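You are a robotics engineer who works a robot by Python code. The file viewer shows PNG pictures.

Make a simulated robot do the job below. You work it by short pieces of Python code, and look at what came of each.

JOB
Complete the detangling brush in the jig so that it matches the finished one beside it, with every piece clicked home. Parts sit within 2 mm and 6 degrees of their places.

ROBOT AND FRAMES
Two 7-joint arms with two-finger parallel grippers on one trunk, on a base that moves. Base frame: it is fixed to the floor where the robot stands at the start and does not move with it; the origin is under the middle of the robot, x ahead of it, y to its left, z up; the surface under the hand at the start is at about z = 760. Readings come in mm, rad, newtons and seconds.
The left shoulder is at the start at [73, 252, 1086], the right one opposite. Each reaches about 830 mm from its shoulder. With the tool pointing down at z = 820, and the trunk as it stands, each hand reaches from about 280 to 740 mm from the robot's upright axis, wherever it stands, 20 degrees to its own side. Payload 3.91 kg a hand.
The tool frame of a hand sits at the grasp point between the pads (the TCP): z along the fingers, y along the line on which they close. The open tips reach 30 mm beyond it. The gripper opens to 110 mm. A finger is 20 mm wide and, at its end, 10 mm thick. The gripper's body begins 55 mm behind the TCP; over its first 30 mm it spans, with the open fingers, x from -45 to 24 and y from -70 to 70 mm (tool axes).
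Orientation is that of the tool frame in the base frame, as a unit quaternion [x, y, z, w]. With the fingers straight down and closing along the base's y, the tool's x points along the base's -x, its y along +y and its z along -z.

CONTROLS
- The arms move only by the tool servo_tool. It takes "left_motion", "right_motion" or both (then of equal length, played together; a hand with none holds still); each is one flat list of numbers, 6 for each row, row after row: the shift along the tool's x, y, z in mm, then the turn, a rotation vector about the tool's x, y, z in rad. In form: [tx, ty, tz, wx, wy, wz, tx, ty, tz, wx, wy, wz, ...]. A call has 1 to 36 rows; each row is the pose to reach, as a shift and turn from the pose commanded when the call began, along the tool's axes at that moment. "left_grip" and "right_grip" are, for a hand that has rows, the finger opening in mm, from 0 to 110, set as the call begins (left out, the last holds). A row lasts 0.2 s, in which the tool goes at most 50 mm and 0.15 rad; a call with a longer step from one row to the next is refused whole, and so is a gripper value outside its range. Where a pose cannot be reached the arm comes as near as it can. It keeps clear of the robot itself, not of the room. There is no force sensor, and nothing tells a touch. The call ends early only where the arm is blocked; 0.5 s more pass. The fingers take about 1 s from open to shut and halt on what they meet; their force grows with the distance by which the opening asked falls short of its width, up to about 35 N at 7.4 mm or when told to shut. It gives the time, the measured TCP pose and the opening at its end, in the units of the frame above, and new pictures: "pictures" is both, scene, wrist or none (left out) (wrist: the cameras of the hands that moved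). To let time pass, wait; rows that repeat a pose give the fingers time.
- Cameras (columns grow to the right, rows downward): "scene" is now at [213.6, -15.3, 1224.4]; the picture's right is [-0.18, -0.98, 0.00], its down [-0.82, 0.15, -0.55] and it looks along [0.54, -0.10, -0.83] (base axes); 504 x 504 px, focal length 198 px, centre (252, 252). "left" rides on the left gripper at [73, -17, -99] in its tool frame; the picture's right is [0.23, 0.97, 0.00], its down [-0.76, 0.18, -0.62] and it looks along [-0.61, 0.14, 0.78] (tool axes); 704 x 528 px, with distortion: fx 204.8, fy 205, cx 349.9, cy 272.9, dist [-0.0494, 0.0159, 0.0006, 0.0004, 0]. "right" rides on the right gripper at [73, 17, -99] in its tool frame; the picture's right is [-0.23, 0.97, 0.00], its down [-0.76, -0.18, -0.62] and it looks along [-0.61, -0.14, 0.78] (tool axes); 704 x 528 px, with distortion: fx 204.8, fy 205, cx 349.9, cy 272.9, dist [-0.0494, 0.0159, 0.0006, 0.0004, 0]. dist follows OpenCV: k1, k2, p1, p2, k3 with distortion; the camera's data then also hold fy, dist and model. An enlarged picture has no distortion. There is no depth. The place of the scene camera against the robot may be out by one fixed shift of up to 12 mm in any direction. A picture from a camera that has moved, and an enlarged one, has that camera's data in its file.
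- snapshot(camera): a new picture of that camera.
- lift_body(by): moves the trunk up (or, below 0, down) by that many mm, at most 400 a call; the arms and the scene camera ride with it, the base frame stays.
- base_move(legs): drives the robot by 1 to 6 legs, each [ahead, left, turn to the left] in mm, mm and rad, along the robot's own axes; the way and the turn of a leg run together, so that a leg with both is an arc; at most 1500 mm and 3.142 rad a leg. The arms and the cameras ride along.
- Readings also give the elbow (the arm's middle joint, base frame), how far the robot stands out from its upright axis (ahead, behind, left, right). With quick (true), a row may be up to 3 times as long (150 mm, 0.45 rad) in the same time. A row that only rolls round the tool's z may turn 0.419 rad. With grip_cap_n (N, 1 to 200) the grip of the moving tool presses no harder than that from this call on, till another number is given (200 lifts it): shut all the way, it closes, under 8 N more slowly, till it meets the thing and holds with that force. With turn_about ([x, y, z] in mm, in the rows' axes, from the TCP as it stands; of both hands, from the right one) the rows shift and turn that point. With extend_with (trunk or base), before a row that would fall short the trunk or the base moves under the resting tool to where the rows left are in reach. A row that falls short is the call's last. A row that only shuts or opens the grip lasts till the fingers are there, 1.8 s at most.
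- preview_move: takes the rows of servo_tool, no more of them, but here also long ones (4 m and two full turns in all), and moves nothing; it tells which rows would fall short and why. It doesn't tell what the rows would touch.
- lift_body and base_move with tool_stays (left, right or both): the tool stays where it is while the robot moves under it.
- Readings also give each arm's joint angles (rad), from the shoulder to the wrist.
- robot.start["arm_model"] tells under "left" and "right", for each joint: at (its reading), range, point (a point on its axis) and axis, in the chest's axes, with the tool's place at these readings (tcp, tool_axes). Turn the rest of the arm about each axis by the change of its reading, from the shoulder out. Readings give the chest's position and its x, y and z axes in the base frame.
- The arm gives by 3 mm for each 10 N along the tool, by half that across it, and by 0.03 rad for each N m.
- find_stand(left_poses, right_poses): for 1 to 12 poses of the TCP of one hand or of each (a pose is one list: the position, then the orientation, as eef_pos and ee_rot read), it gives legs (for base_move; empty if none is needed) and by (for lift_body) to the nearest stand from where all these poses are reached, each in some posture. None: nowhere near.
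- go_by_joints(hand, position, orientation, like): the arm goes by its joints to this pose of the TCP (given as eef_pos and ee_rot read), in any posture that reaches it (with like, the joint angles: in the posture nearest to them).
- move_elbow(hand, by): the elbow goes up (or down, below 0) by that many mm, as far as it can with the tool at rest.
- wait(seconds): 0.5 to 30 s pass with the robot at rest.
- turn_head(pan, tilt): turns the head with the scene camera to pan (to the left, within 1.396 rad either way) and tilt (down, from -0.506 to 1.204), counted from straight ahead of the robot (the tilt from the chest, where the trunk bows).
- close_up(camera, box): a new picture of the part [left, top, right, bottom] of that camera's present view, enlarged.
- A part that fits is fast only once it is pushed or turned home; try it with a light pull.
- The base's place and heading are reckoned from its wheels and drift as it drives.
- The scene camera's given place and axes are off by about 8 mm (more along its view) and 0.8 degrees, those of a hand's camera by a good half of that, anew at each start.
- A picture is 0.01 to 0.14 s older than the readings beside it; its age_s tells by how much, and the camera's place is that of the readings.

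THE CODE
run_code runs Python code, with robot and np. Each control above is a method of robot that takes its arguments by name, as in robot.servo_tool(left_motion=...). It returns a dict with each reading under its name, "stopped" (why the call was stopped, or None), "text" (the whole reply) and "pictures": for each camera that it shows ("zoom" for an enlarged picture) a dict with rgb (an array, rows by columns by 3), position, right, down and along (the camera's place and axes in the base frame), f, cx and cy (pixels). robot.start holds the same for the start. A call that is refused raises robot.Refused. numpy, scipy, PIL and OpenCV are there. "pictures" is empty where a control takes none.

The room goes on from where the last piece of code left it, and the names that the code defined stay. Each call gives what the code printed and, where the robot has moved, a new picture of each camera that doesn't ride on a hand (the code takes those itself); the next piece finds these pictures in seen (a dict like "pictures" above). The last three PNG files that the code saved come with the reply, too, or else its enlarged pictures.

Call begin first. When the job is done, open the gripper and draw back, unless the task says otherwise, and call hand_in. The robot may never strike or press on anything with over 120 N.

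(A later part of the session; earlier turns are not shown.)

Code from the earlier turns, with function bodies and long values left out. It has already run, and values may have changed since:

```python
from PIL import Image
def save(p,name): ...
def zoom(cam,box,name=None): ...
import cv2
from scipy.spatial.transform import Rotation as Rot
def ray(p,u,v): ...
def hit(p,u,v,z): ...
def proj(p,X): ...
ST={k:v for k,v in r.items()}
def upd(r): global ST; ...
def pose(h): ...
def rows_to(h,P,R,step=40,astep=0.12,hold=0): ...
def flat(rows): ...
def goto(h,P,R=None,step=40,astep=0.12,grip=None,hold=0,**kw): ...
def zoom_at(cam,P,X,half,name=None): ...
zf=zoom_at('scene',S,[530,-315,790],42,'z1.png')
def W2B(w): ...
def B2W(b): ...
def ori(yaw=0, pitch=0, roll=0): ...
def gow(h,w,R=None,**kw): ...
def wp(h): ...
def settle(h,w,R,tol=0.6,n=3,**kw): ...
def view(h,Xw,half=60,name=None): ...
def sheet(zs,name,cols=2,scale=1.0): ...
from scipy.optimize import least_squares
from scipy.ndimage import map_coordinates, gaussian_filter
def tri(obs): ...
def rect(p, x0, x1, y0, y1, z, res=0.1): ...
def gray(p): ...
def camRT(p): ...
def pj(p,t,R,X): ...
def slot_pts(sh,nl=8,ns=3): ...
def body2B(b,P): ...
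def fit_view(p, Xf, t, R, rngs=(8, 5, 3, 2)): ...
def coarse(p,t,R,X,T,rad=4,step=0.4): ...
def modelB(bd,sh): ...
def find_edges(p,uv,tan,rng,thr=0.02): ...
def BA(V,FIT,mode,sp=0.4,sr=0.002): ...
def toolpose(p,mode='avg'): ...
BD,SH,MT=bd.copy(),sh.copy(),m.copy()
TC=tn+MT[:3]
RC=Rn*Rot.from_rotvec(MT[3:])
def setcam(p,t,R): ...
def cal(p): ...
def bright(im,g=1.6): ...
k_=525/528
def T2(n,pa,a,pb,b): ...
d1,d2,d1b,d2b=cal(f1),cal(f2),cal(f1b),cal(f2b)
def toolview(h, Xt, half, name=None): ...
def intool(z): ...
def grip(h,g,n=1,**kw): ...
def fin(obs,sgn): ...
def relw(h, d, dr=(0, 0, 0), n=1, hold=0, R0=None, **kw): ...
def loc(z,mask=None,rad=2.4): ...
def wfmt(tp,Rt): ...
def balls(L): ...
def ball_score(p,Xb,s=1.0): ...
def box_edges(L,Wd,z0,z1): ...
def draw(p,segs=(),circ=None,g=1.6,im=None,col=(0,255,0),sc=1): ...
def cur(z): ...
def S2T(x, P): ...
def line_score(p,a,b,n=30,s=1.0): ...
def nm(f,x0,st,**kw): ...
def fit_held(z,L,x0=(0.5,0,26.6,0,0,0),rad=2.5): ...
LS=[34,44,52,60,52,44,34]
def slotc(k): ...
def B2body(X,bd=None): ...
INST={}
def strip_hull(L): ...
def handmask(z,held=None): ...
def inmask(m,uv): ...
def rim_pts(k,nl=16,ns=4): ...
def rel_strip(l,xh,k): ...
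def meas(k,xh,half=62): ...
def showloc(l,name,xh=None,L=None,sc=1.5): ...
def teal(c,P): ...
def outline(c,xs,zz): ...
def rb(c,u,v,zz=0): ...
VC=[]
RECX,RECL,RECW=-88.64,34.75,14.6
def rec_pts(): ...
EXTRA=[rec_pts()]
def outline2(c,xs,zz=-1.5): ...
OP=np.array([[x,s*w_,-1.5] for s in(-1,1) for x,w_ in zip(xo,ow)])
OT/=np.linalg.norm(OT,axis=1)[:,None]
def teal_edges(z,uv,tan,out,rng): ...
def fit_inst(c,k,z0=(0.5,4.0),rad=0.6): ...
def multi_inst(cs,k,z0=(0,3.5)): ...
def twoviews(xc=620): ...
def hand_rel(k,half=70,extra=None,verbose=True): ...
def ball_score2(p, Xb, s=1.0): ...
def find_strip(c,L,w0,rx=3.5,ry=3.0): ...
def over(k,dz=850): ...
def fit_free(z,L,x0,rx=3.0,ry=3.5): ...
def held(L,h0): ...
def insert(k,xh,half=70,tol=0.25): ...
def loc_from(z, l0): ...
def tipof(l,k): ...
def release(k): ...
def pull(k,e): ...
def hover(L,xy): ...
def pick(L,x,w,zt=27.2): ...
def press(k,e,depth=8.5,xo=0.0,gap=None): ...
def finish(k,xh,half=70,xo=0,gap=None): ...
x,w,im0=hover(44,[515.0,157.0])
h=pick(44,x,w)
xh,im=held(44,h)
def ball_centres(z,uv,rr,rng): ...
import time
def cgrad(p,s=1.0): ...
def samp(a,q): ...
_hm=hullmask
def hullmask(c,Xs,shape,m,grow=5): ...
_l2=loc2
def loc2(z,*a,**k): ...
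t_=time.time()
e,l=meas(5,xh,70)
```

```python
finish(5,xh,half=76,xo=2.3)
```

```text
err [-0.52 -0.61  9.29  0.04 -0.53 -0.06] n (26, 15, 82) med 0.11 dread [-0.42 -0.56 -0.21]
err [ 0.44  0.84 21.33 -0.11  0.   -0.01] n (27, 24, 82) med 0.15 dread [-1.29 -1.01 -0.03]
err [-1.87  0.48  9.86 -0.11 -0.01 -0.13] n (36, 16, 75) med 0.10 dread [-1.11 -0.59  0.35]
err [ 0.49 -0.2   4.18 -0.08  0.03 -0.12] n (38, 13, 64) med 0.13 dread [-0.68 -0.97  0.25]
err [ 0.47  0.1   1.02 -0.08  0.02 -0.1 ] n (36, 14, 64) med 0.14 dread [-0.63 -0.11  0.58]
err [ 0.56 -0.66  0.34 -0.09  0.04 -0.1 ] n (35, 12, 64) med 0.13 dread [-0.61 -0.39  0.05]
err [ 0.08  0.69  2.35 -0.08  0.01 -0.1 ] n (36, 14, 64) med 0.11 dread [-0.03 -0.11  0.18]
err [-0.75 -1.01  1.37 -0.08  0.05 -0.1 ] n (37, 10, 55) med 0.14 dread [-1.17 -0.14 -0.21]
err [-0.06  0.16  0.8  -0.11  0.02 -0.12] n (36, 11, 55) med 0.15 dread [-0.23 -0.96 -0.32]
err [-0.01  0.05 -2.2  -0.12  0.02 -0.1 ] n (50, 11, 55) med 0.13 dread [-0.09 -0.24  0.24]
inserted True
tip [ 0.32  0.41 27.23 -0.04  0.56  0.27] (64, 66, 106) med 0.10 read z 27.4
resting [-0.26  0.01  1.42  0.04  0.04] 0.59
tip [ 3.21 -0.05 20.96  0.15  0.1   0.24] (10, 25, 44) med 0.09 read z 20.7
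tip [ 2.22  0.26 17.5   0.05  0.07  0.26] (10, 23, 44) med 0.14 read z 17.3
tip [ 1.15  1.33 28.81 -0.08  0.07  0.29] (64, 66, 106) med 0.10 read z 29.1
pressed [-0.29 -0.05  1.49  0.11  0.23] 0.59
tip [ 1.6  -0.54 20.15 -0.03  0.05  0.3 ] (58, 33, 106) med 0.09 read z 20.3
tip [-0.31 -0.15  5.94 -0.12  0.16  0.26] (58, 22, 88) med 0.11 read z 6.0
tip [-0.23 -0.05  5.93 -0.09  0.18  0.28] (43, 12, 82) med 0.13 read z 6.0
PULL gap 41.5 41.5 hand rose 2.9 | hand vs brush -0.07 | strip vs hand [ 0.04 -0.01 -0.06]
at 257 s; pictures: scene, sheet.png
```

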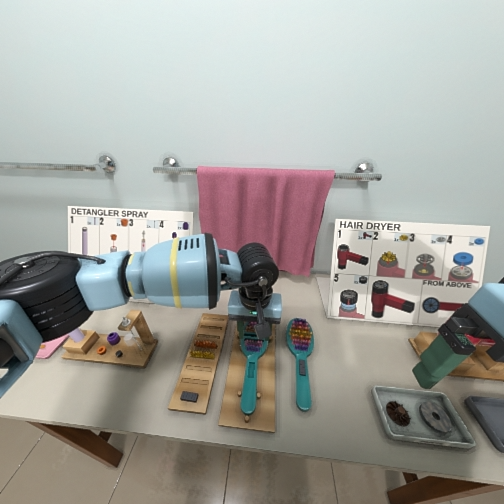

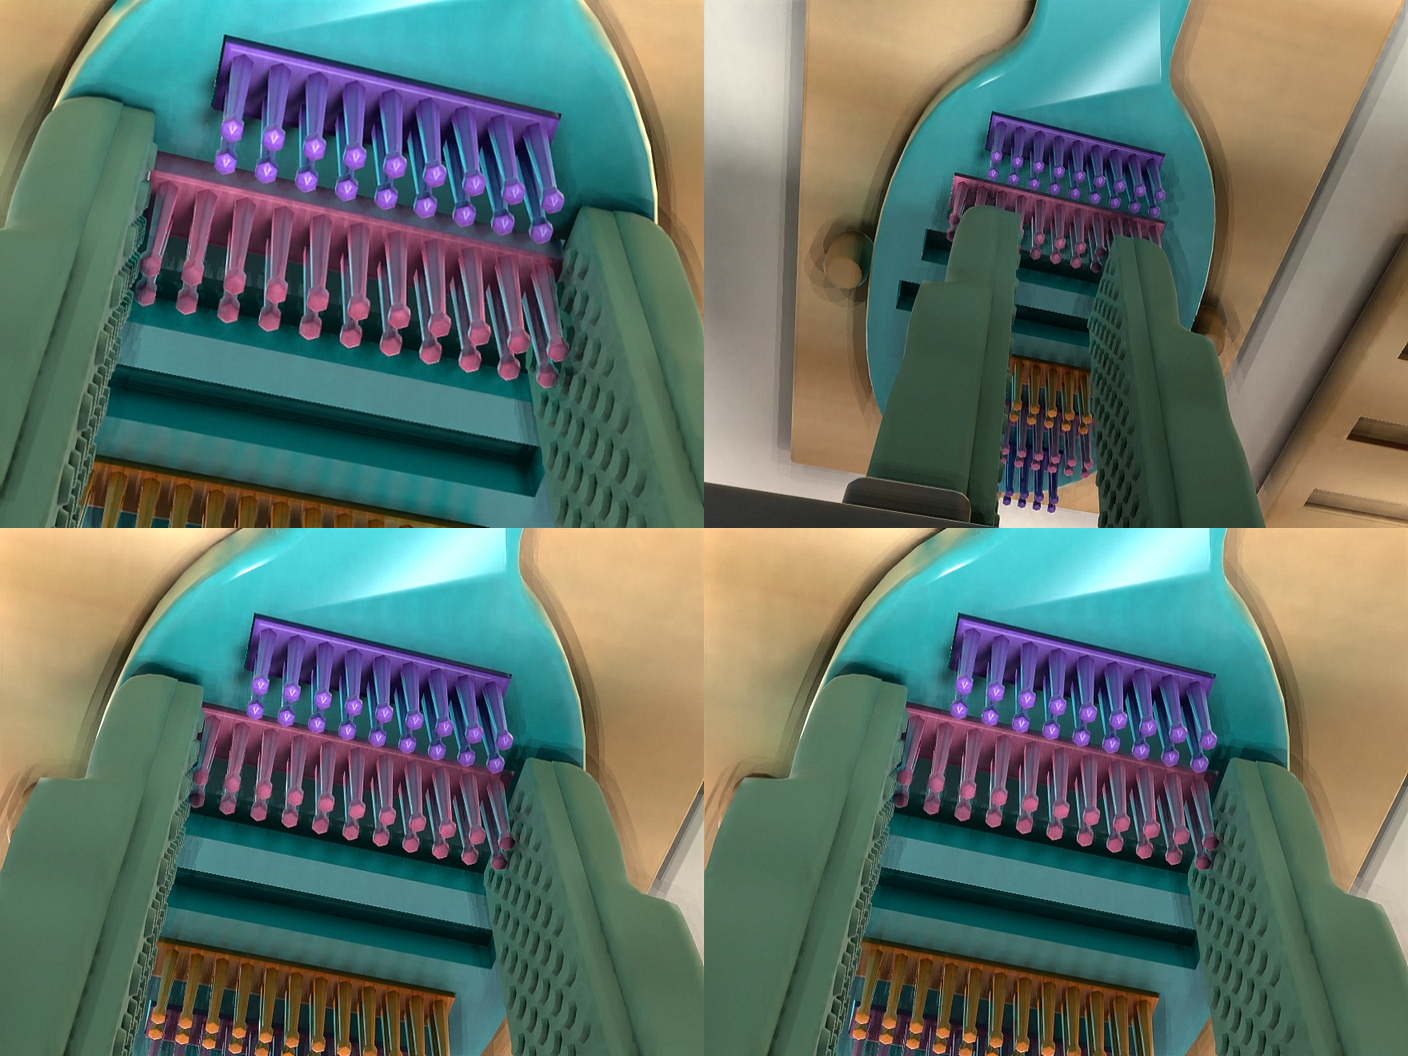

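```python
BD[0]+=0.4;BD[1]+=0.4
x,w,im0=hover(52,[599.7,156.3])
Image.fromarray(im0).save('z1.png')
```

```text
at [598.89 154.62 829.5    0.36   0.32  -0.37]
strip [598.49 156.15  -0.46]
at 259 s; pictures: scene, z1.png
```

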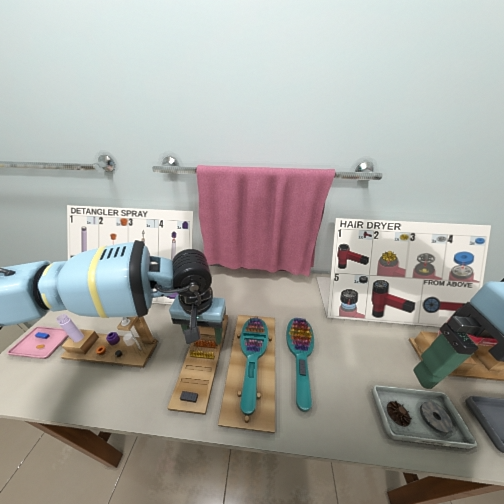

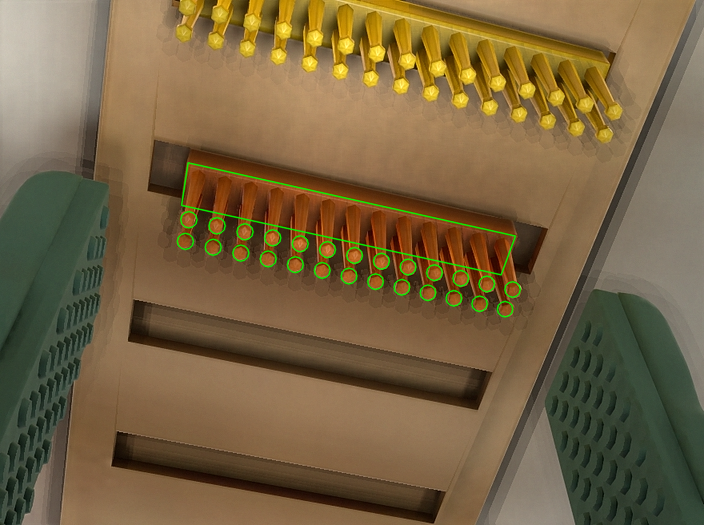

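```python
h=pick(52,x,w)
over(4,848)
xh,im=held(52,h)
e,l=meas(4,xh,76);showloc(l,'z1.png',xh,52);Image.fromarray(im).save('z2.png')
```

```text
hover [-0.37 -0.21 37.    0.    0.    0.33] 0.42 [599.17 157.05 813.38  -0.07   0.33   0.13]
low [ 1.2  -0.68 30.21  0.    0.    0.33] 0.42 [599.9  156.97 805.81  -0.09   0.28   0.24]
low [ 0.96  0.41 27.23  0.    0.    0.32] 0.42 [599.52 155.87 803.24  -0.07   0.32   0.17]
gap 51.5
held [ 0.67 -0.05 26.87  0.    0.    0.1 ] -> [ 0.53 -0.05 26.86  0.   -0.48  0.22] 0.466 0.902
err [ 1.73 -1.38 34.45  0.23 -1.01 -0.32] n (44, 40, 80) med 0.10 dread [ 0.6  -0.8  -0.35]
at 266 s; pictures: scene, z1.png, z2.png
```

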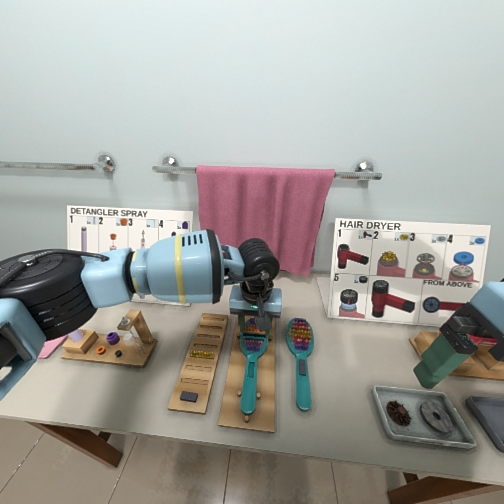

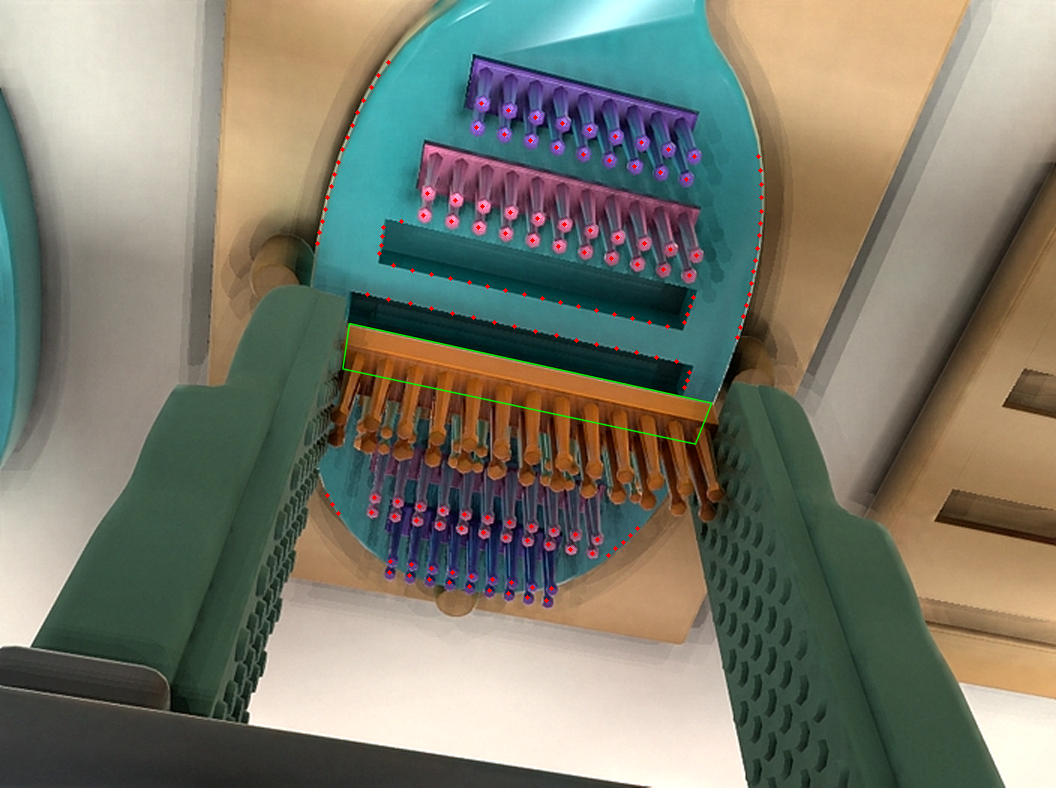

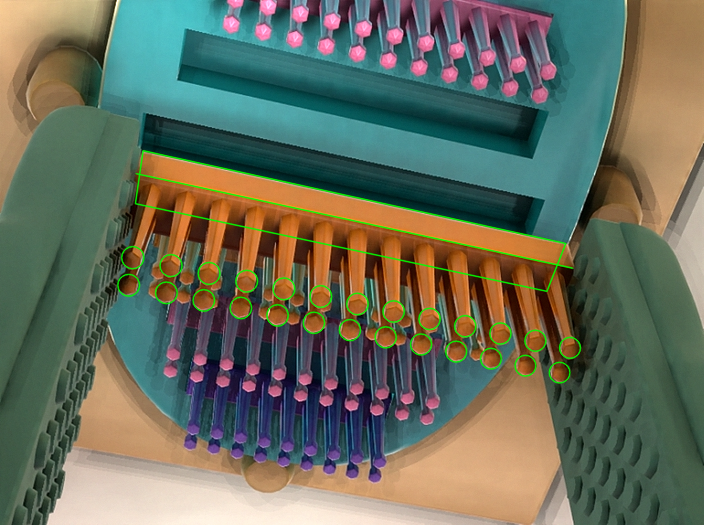

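```python
X,er=tri([(VC[1],177,250*k_),(VC[2],183,262*k_),(VC[3],189,185*k_),(VC[4],221,319*k_)]);print(B2W(X)-[634.14,31.26,781.76],er)
X,er=tri([(VC[1],505,329*k_),(VC[2],1204-704,343*k_),(VC[3],460,(916-528)*k_),(VC[4],1243-704,(783-528)*k_)]);print(B2W(X)-[634.14,31.26,781.76],er)
```

```text
[  0.52 -43.2   -5.58] [2.7061332680364507, 0.812820448490737, 1.4418124814788191, 1.1972055063281637]
[ 0.2  43.35 -3.76] [0.4187175852165547, 1.3880613335933887, 0.9520965816897801, 0.8440578071476826]
at 266 s; pictures: none, as the robot has not moved
```

```python
finish(4,xh,half=76,xo=2.3)
```

```text
err [ 1.73 -1.25 34.46  0.23 -1.01 -0.33] n (44, 40, 80) med 0.10 dread [ 0.6  -0.79 -0.34]
err [ 0.37  0.81 20.71  0.06 -0.59 -0.38] n (21, 40, 106) med 0.11 dread [ 0.11  0.7  -0.39]
err [-0.69  0.26 10.3   0.05  0.01  0.16] n (1, 33, 106) med 0.14 dread [-0.55 -0.26 -0.43]
err [-0.82  0.48  3.64 -0.01  0.04  0.15] n (0, 29, 106) med 0.14 dread [-0.15  0.31  0.12]
err [-0.07  0.45  1.48 -0.02  0.01  0.12] n (0, 28, 104) med 0.14 dread [ 0.64  0.1  -0.56]
err [ 0.92 -0.41  1.12  0.01 -0.01  0.14] n (1, 26, 104) med 0.14 dread [ 1.18  0.6  -0.06]
err [0.11 0.24 1.43 0.02 0.   0.13] n (0, 26, 106) med 0.13 dread [ 0.64 -0.13 -0.83]
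err [-0.14  0.36 -2.4   0.04 -0.12 -0.03] n (15, 24, 94) med 0.14 dread [ 0.51  0.49 -0.67]
inserted True
tip [-0.56 -0.79 28.02 -0.08  0.4   0.19] (22, 67, 132) med 0.11 read z 27.8
resting [-0.26 -0.02  1.28  0.27  0.  ] 0.61
tip [ 3.33  1.06 20.84  0.02  0.42  0.22] (6, 32, 87) med 0.09 read z 20.1
tip [ 2.74  0.85 17.44  0.02  0.09  0.23] (6, 32, 85) med 0.08 read z 17.4
tip [ 1.45  1.69 28.47 -0.12  0.17  0.23] (23, 67, 132) med 0.12 read z 28.3
pressed [-0.27  0.01  1.28  0.31  0.02] 0.6
tip [ 1.17 -0.99 20.64 -0.13  0.2   0.26] (22, 49, 132) med 0.11 read z 20.2
tip [ 0.62  0.26  5.81 -0.14  0.21  0.24] (17, 38, 132) med 0.14 read z 5.8
tip [ 0.36 -0.02  5.44 -0.14  0.23  0.38] (14, 27, 124) med 0.14 read z 5.5
PULL gap 49.9 49.9 hand rose 2.3 | hand vs brush -0.05 | strip vs hand [-0.02  0.    0.02]
at 294 s; pictures: scene, sheet.png
```

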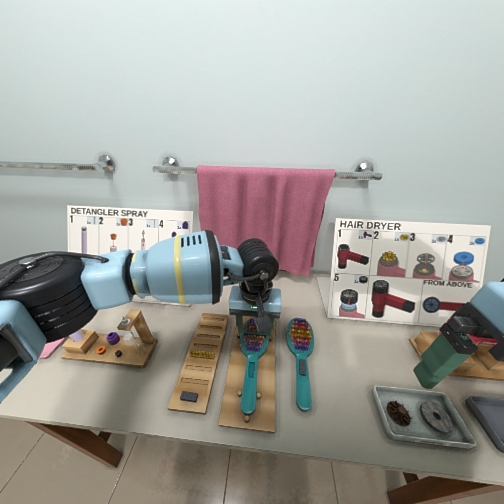

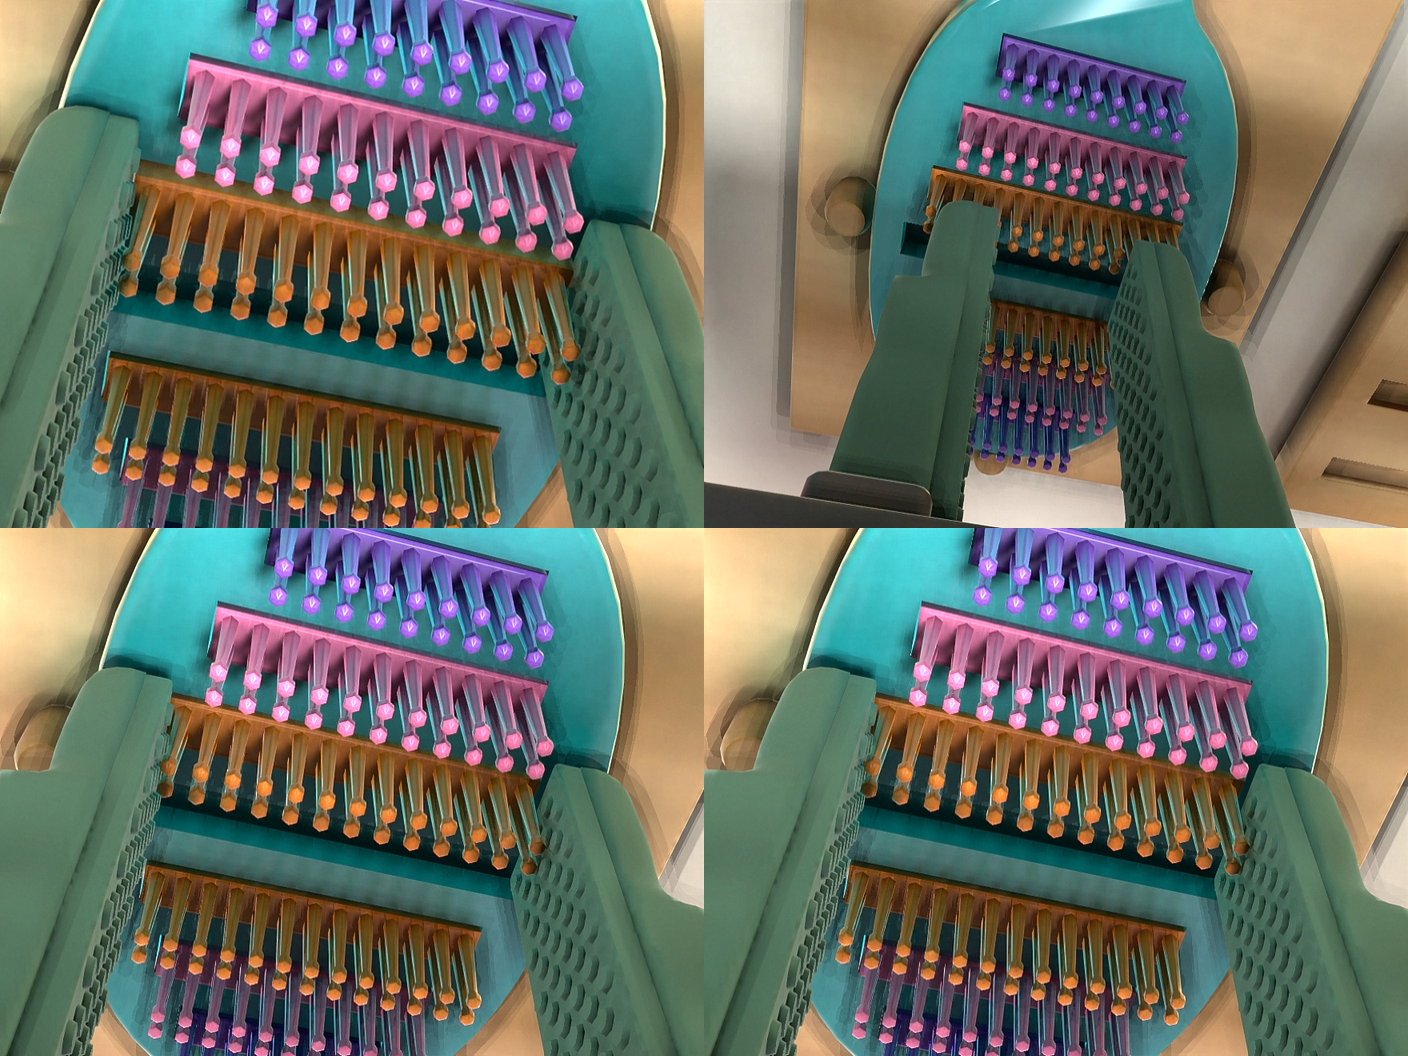

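```python
BD[0]-=0.3
x,w,im0=hover(60,[571.0,156.4])
Image.fromarray(im0).save('z1.png')
```

```text
at [571.09 155.55 831.45  -0.13  -0.19  -0.08]
strip [571.4  157.37   0.38]
at 296 s; pictures: scene, z1.png
```

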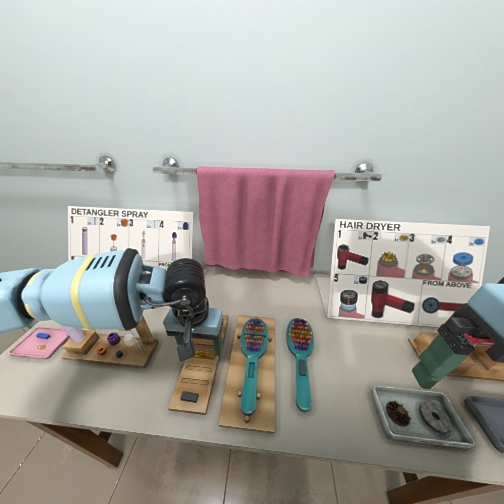

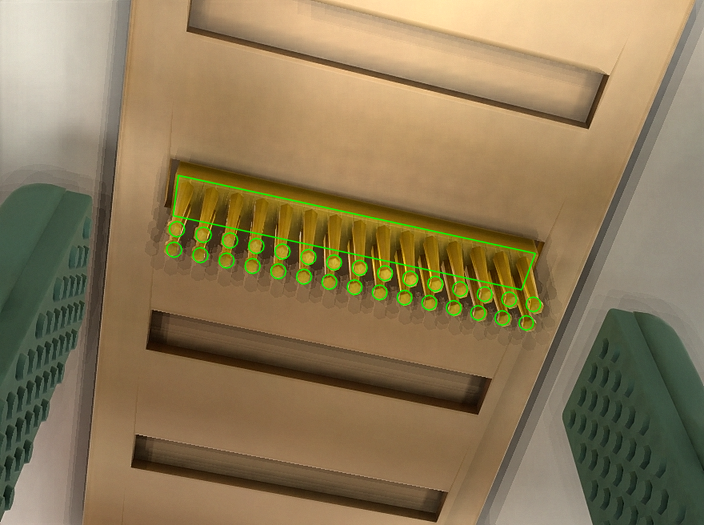

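```python
h=pick(60,x,w)
over(3,848)
xh,im=held(60,h)
e,l=meas(3,xh,76);showloc(l,'z1.png',xh,60);Image.fromarray(im).save('z2.png')
```

```text
hover [ 1.22  1.38 36.82  0.    0.   -0.01] 0.41 [573.38 155.5  813.23  -0.1   -0.23  -0.08]
low [ 1.38 -0.32 30.41  0.    0.    0.03] 0.41 [572.02 156.7  806.24  -0.09  -0.24  -0.12]
low [ 1.39 -0.02 27.46  0.    0.   -0.04] 0.41 [571.65 156.08 803.63  -0.15  -0.24  -0.16]
gap 59.3
held [ 1.52 -0.07 27.    0.    0.   -0.3 ] -> [ 1.4  -0.05 27.05  0.   -0.32 -0.19] 0.497 0.866
err [ 1.02  0.34 31.54  0.52 -0.67  0.47] n (24, 31, 81) med 0.14 dread [-0.14  0.59 -0.2 ]
at 303 s; pictures: scene, z1.png, z2.png
```

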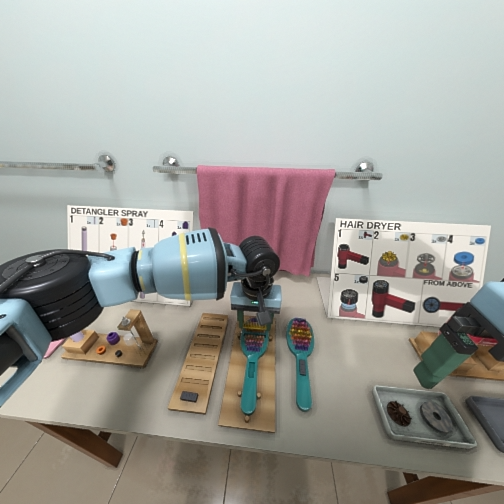

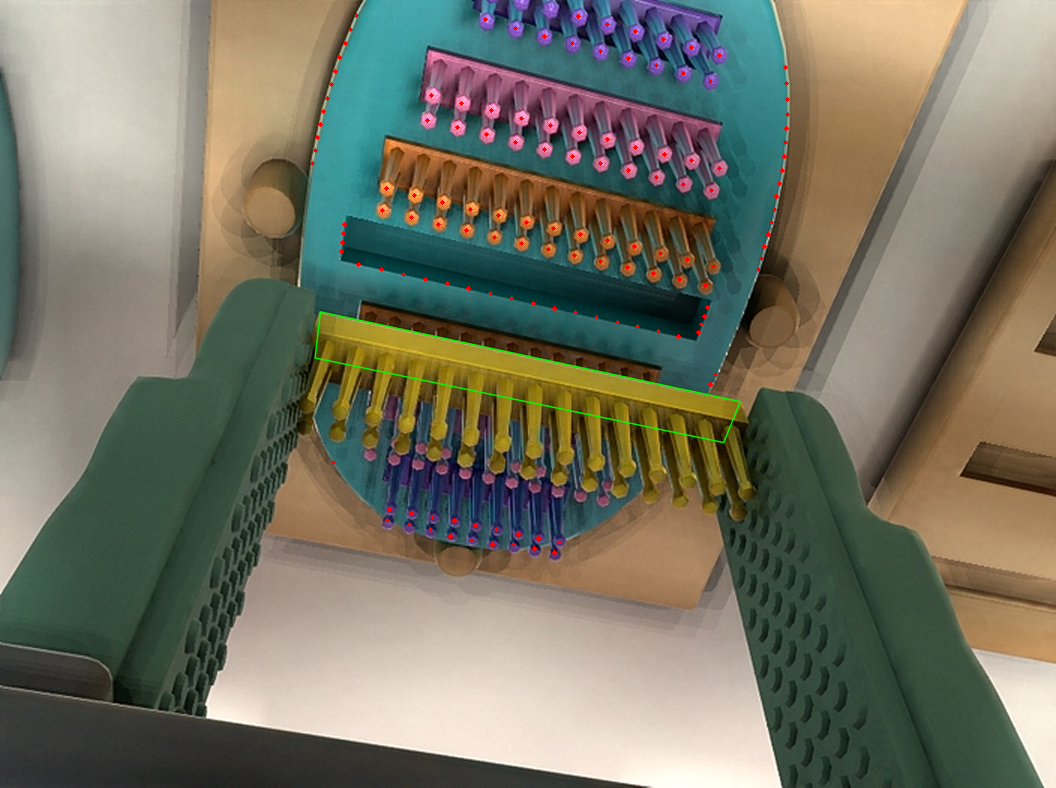

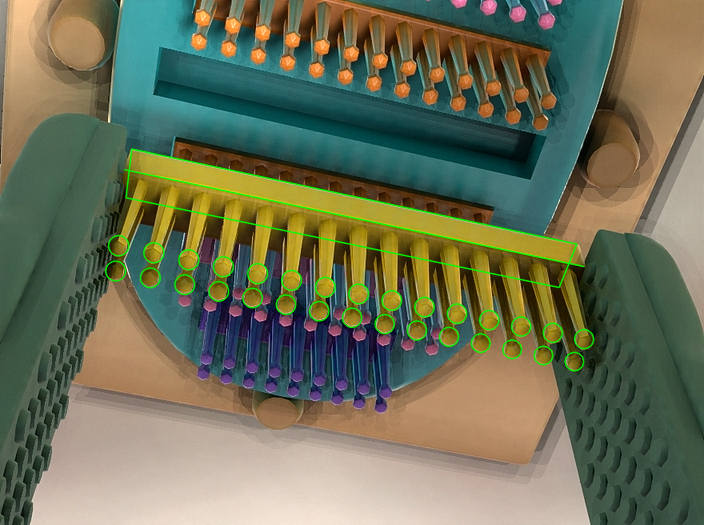

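```python
finish(3,xh,half=76,xo=-0.7,gap=52)
```

```text
err [ 1.01  0.46 31.56  0.52 -0.68  0.46] n (24, 31, 81) med 0.14 dread [-0.17  0.59 -0.19]
err [-1.05  0.26 21.05  0.2  -0.24  0.33] n (22, 40, 106) med 0.11 dread [ 0.66  0.31 -0.2 ]
err [-0.65 -0.28 10.53  0.11 -0.21 -0.19] n (1, 44, 119) med 0.10 dread [-0.4  -0.37 -1.29]
err [ 0.14  0.33  3.92 -0.3  -0.19 -0.16] n (0, 45, 132) med 0.15 dread [-0.42  0.64 -0.3 ]
err [ 0.38 -0.29  1.55 -0.29 -0.23 -0.14] n (0, 44, 131) med 0.14 dread [ 0.24 -0.01  0.4 ]
err [-0.77 -0.25  0.98 -0.28 -0.2  -0.11] n (0, 45, 118) med 0.13 dread [ 0.19  0.68 -0.56]
err [-0.58  0.9   1.04 -0.3  -0.19 -0.15] n (0, 45, 119) med 0.14 dread [ 0.37 -0.2   0.21]
err [ 0.46  0.27  1.38 -0.29 -0.2  -0.13] n (0, 44, 132) med 0.10 dread [-0.6   1.58  0.19]
err [ 0.14  0.28  0.86 -0.29 -0.23 -0.12] n (0, 44, 119) med 0.14 dread [-0.17  0.57  0.57]
err [-0.3  -0.3  -2.18 -0.28 -0.28  0.08] n (0, 42, 118) med 0.14 dread [-0.43  0.86  0.15]
inserted True
tip [ 1.27 -0.67 29.24 -0.31  0.1  -0.16] (0, 60, 156) med 0.14 read z 29.8
resting [-0.34 -0.09  1.37  0.2   0.47] 0.65
tip [-1.15  0.32 19.68  0.23  0.15 -0.15] (0, 38, 158) med 0.14 read z 19.1
tip [-1.23  0.64 17.23  0.13  0.02 -0.12] (0, 38, 158) med 0.14 read z 17.6
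tip [-1.43 -0.42 28.41  0.15  0.17 -0.2 ] (0, 61, 160) med 0.15 read z 28.8
pressed [-0.39 -0.09  1.48  0.13  0.38] 0.66
tip [ 0.7   0.11 20.45  0.16  0.15 -0.18] (0, 53, 160) med 0.15 read z 20.3
tip [-0.71  0.62  6.61  0.09  0.23 -0.19] (0, 54, 162) med 0.15 read z 6.2
tip [-0.32 -0.01  6.28  0.12  0.19 -0.15] (0, 42, 154) med 0.15 read z 6.8
PULL gap 57.5 57.5 hand rose 2.7 | hand vs brush 0.01 | strip vs hand [0.03 0.01 0.04]
at 332 s; pictures: scene, sheet.png
```

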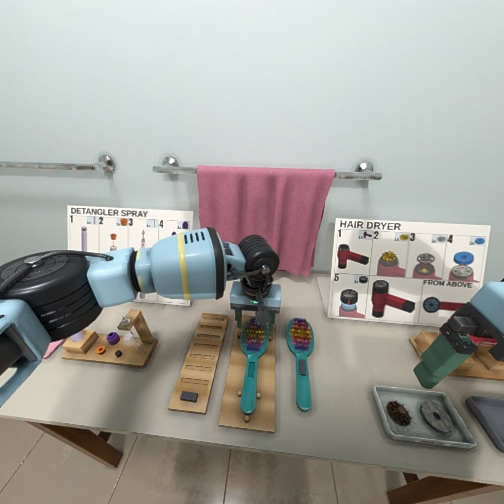

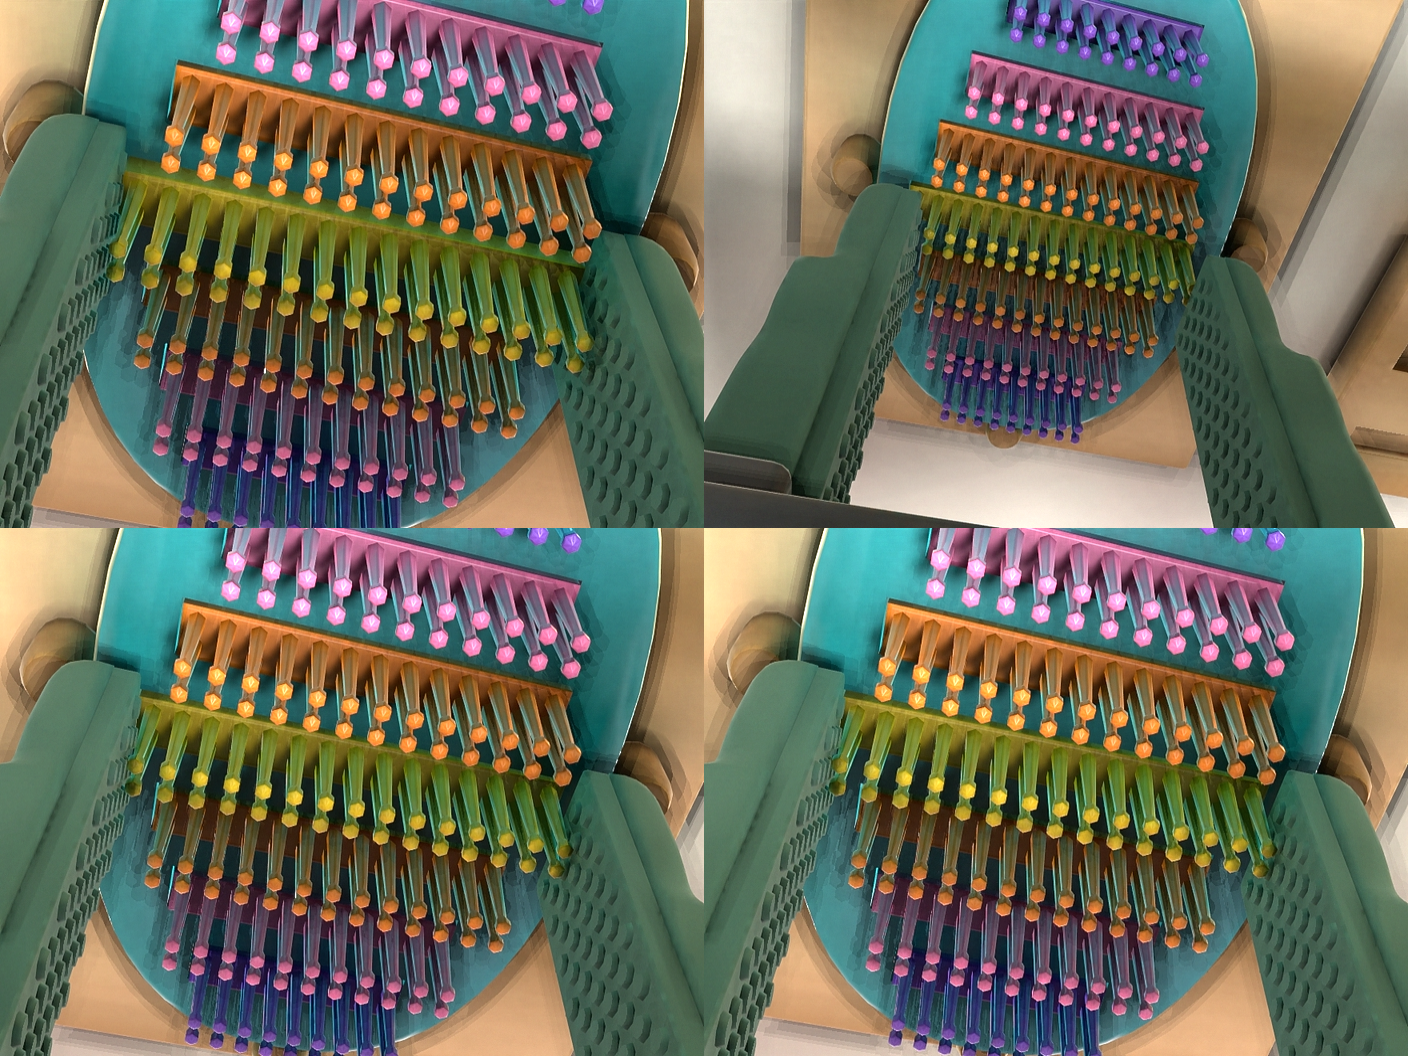

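```python
relw('left',[0,0,10],grip=60)
gow('left',[500,156,848],ori());gow('left',[490,156,835],ori())
q1=view('left',[481.5,156.5,778],32)
gow('left',[490,156,850],ori(45));gow('left',[481.5,156.5,835],ori(90));print(wp('left'),ST['left_joint angles'])
q2=view('left',[481.5,156.5,778],32)
sheet([bright(q1['rgb'],1.8),bright(q2['rgb'],1.8)],'sheet.png')
Image.fromarray(np.hstack([bright(rect(cal(q1),466,497,134,180,781.3,0.08),2),bright(rect(cal(q2),466,497,134,180,781.3,0.08),2)])).save('rect.png')
Image.fromarray(np.hstack([bright(rect(zf,490,600,-115,-70,779,0.15),1.6),bright(rect(d2b,490,600,-115,-70,779,0.15),1.6),bright(rect(d2,490,600,-115,-70,779,0.15),1.6)])).save('rect2.png')
```

```text
(array([482.86, 155.42, 833.8 ]), array([ 0.29,  0.22, 90.  ])) [1.967, 0.757, -1.634, 2.187, -1.74, 1.497, -0.124]
at 338 s; pictures: scene, sheet.png, rect.png, rect2.png
```

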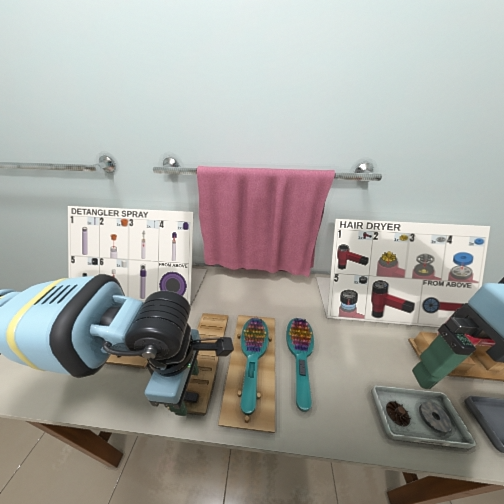

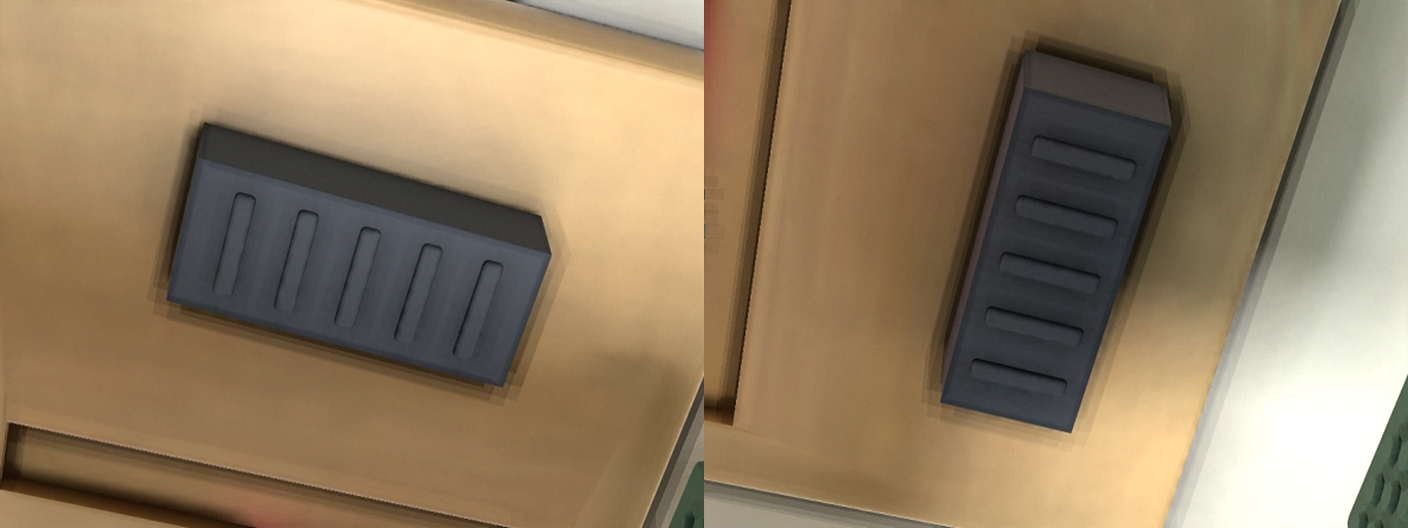

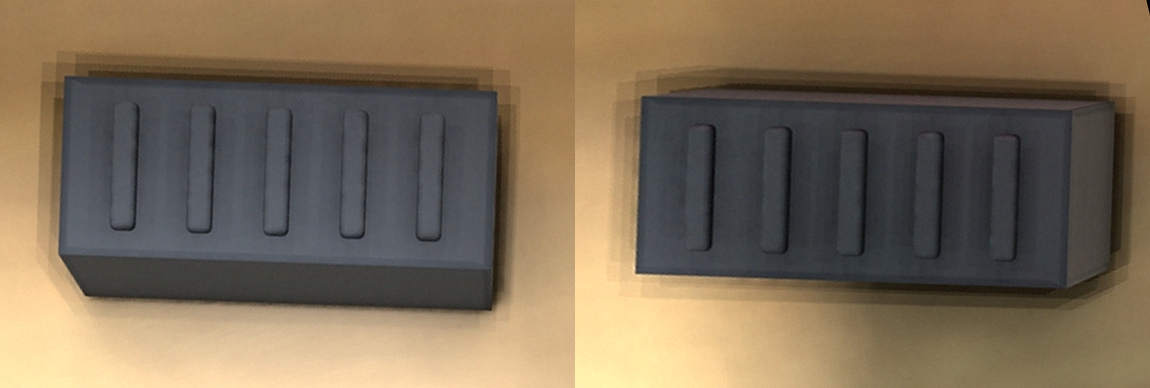

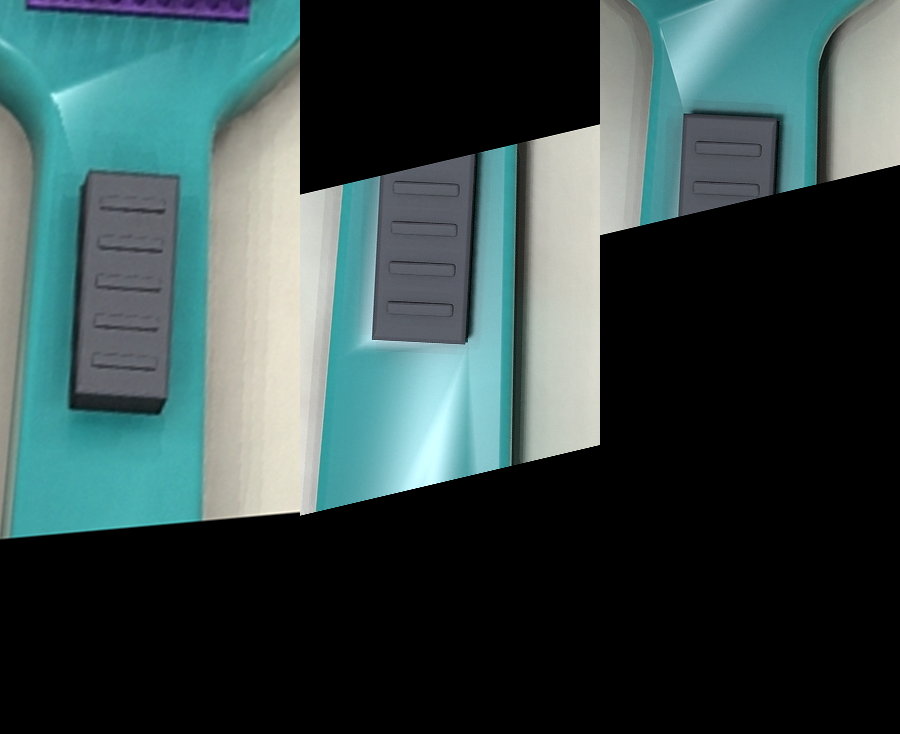

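```python
o1=np.array([(199,158),(551,254),(503,387),(167,300),(204,122),(541,216)],float)*[1,k_]
o2=np.array([(319,87),(466,127),(367,433),(237,402),(321,50),(461,85)],float)*[1,k_]
def padfit(c,o,sg):
    def res(v):
        P=np.array([[a*7,b*17,-v[4]*h_] for a,b,h_ in sg],float)
        return (proj(c,W2B(Rot.from_euler('z',v[3],degrees=True).apply(P)+v[:3]))-o).ravel()
    s=least_squares(res,[482,157,782,-2,10]);return s.x,np.abs(s.fun).max()
print(padfit(cal(q1),o1,[(-1,-1,0),(-1,1,0),(1,1,0),(1,-1,0),(-1,-1,1),(-1,1,1)]))
pf2=padfit(cal(q2),o2,[(1,-1,0),(-1,-1,0),(-1,1,0),(1,1,0),(1,-1,1),(-1,-1,1)]);print(pf2,cur(q2))
```

```text
(array([482.22, 157.58, 783.76,  -1.96,   9.73]), np.float64(0.6046929101288754))
(array([481.84, 156.92, 783.06,  -1.7 ,  10.12]), np.float64(1.3818993621356839)) [482.66 155.1  834.     0.24   0.22  90.04]
at 338 s; pictures: none, as the robot has not moved
```

```python
def P2T(x,P): return S2T(x,np.array(P,float))   # pad frame: x along its length, origin top centre
def pad_segs(x):
    return [(P2T(x,a),P2T(x,b)) for a,b in box_edges(14,34,-10,0)]
def pad_lines(free):
    E=[([-17,-6,-10],[-17,6,-10],1),([-17,-6,0],[-17,6,0],.7),([17,-5,0],[17,2,0],1),([-17,7,-9.5],[-17,7,-.5],.7),([-17,-7,-9.5],[-17,-7,-.5],.7),([-16.5,7,0],[-10,7,0],.7)]
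    if free:E+=[([-16,7,0],[16,7,0],1),([-16,-7,0],[16,-7,0],.5)]
    return E
def fit_pad(z,x0,free,rad=2.5,ry=2.5):
    c=intool(z);E=pad_lines(free);x0=np.array(x0,float)
    f=lambda v,s:-sum(w_*line_score(c,P2T(np.r_[v[:3],0,0,v[3]],a),P2T(np.r_[v[:3],0,0,v[3]],b),20,s) for a,b,w_ in E)
    b=min((f([x0[0]+dx,x0[1]+dy,x0[2],x0[5]],2.0),dx,dy) for dx in np.arange(-rad,rad+.01,.2) for dy in np.arange(-ry,ry+.01,.2))
    s=nm(lambda v:f(v,2.0),[x0[0]+b[1],x0[1]+b[2],x0[2],x0[5]],[.1,.1,.5,.4]);s=nm(lambda v:f(v,1.0),s.x,[.05,.05,.2,.2])
    x=np.r_[s.x[:3],0,0,s.x[3]];return x,-s.fun,draw(c,pad_segs(x),g=1.8)
w=cur(q2);tgt=np.array([pf2[0][0],pf2[0][1]+0.7,783.06+36])
relw('left',tgt-w[:3],[-.15,-.15,-1.85],n=3,grip=26)
g=toolview('left',[0,0,34],40);hp,sc,im1=fit_pad(g,(0.7,0,36,0,0,0),True);print(hp,sc,cur(g))
Image.fromarray(im1).save('z1.png')
```

```text
[ 1.23  0.03 35.12  0.    0.   -0.09] 2.8544002585138997 [482.48 157.77 819.21   0.28   0.14  87.89]
at 340 s; pictures: scene, z1.png
```

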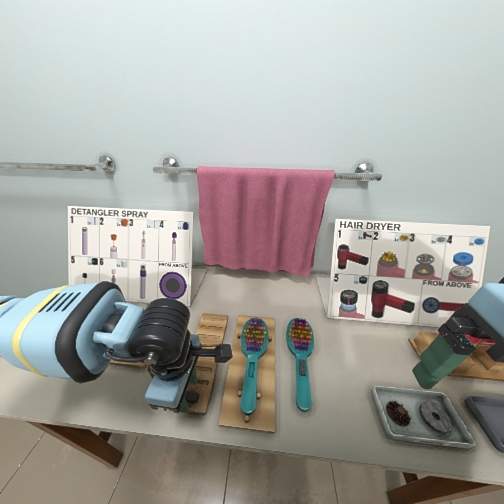

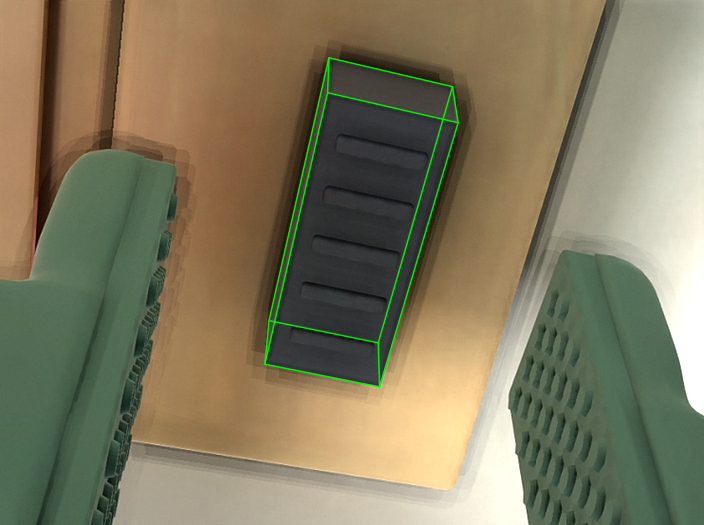

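```python
relw('left',[0,-0.3,-9.6],n=3)
g=toolview('left',[0,0,27],40);hp,sc,im1=fit_pad(g,(1,0,26,0,0,0),True,1.5,1.5);print(hp,sc,cur(g))
assert 24<hp[2]<27.5
grip('left',0,grip_cap_n=15);print(ST['left_finger_gap'])
relw('left',[0,0,8],n=3);relw('left',[0,0,35],n=3)
g=toolview('left',[0,0,27],36);hp2,sc,im2=fit_pad(g,(hp[0],0.08,hp[2],0,0,0),False,1.0,0.2);print(hp2,sc,ST['left_finger_gap'])
wr=B2W(body2B(BD,np.array([[RECX,0,0]]))[0]);print(wr)
gow('left',[wr[0]-15,wr[1]+50,855],ori(45));gow('left',[wr[0]+0.7,wr[1],845],ori(0))
g=toolview('left',[0,0,27],36);hp3,sc,im3=fit_pad(g,hp2,False,1.0,0.2);print(hp3,sc,ST['left_finger_gap'])
sheet([im1,im2,im3,bright(g['rgb'],1.8)],'sheet.png')
```

```text
[ 0.99  0.41 26.2   0.    0.   -0.02] 3.0512892693206646 [482.14 158.4  809.74   0.23   0.22  87.93]
13.5
[ 0.86  0.04 26.11  0.    0.   -0.59] 2.6767527279814423 13.1
[546.5   31.62 781.94]
[ 0.99 -0.04 25.83  0.    0.   -0.4 ] 1.955151563549435 13.1
at 348 s; pictures: scene, sheet.png
```

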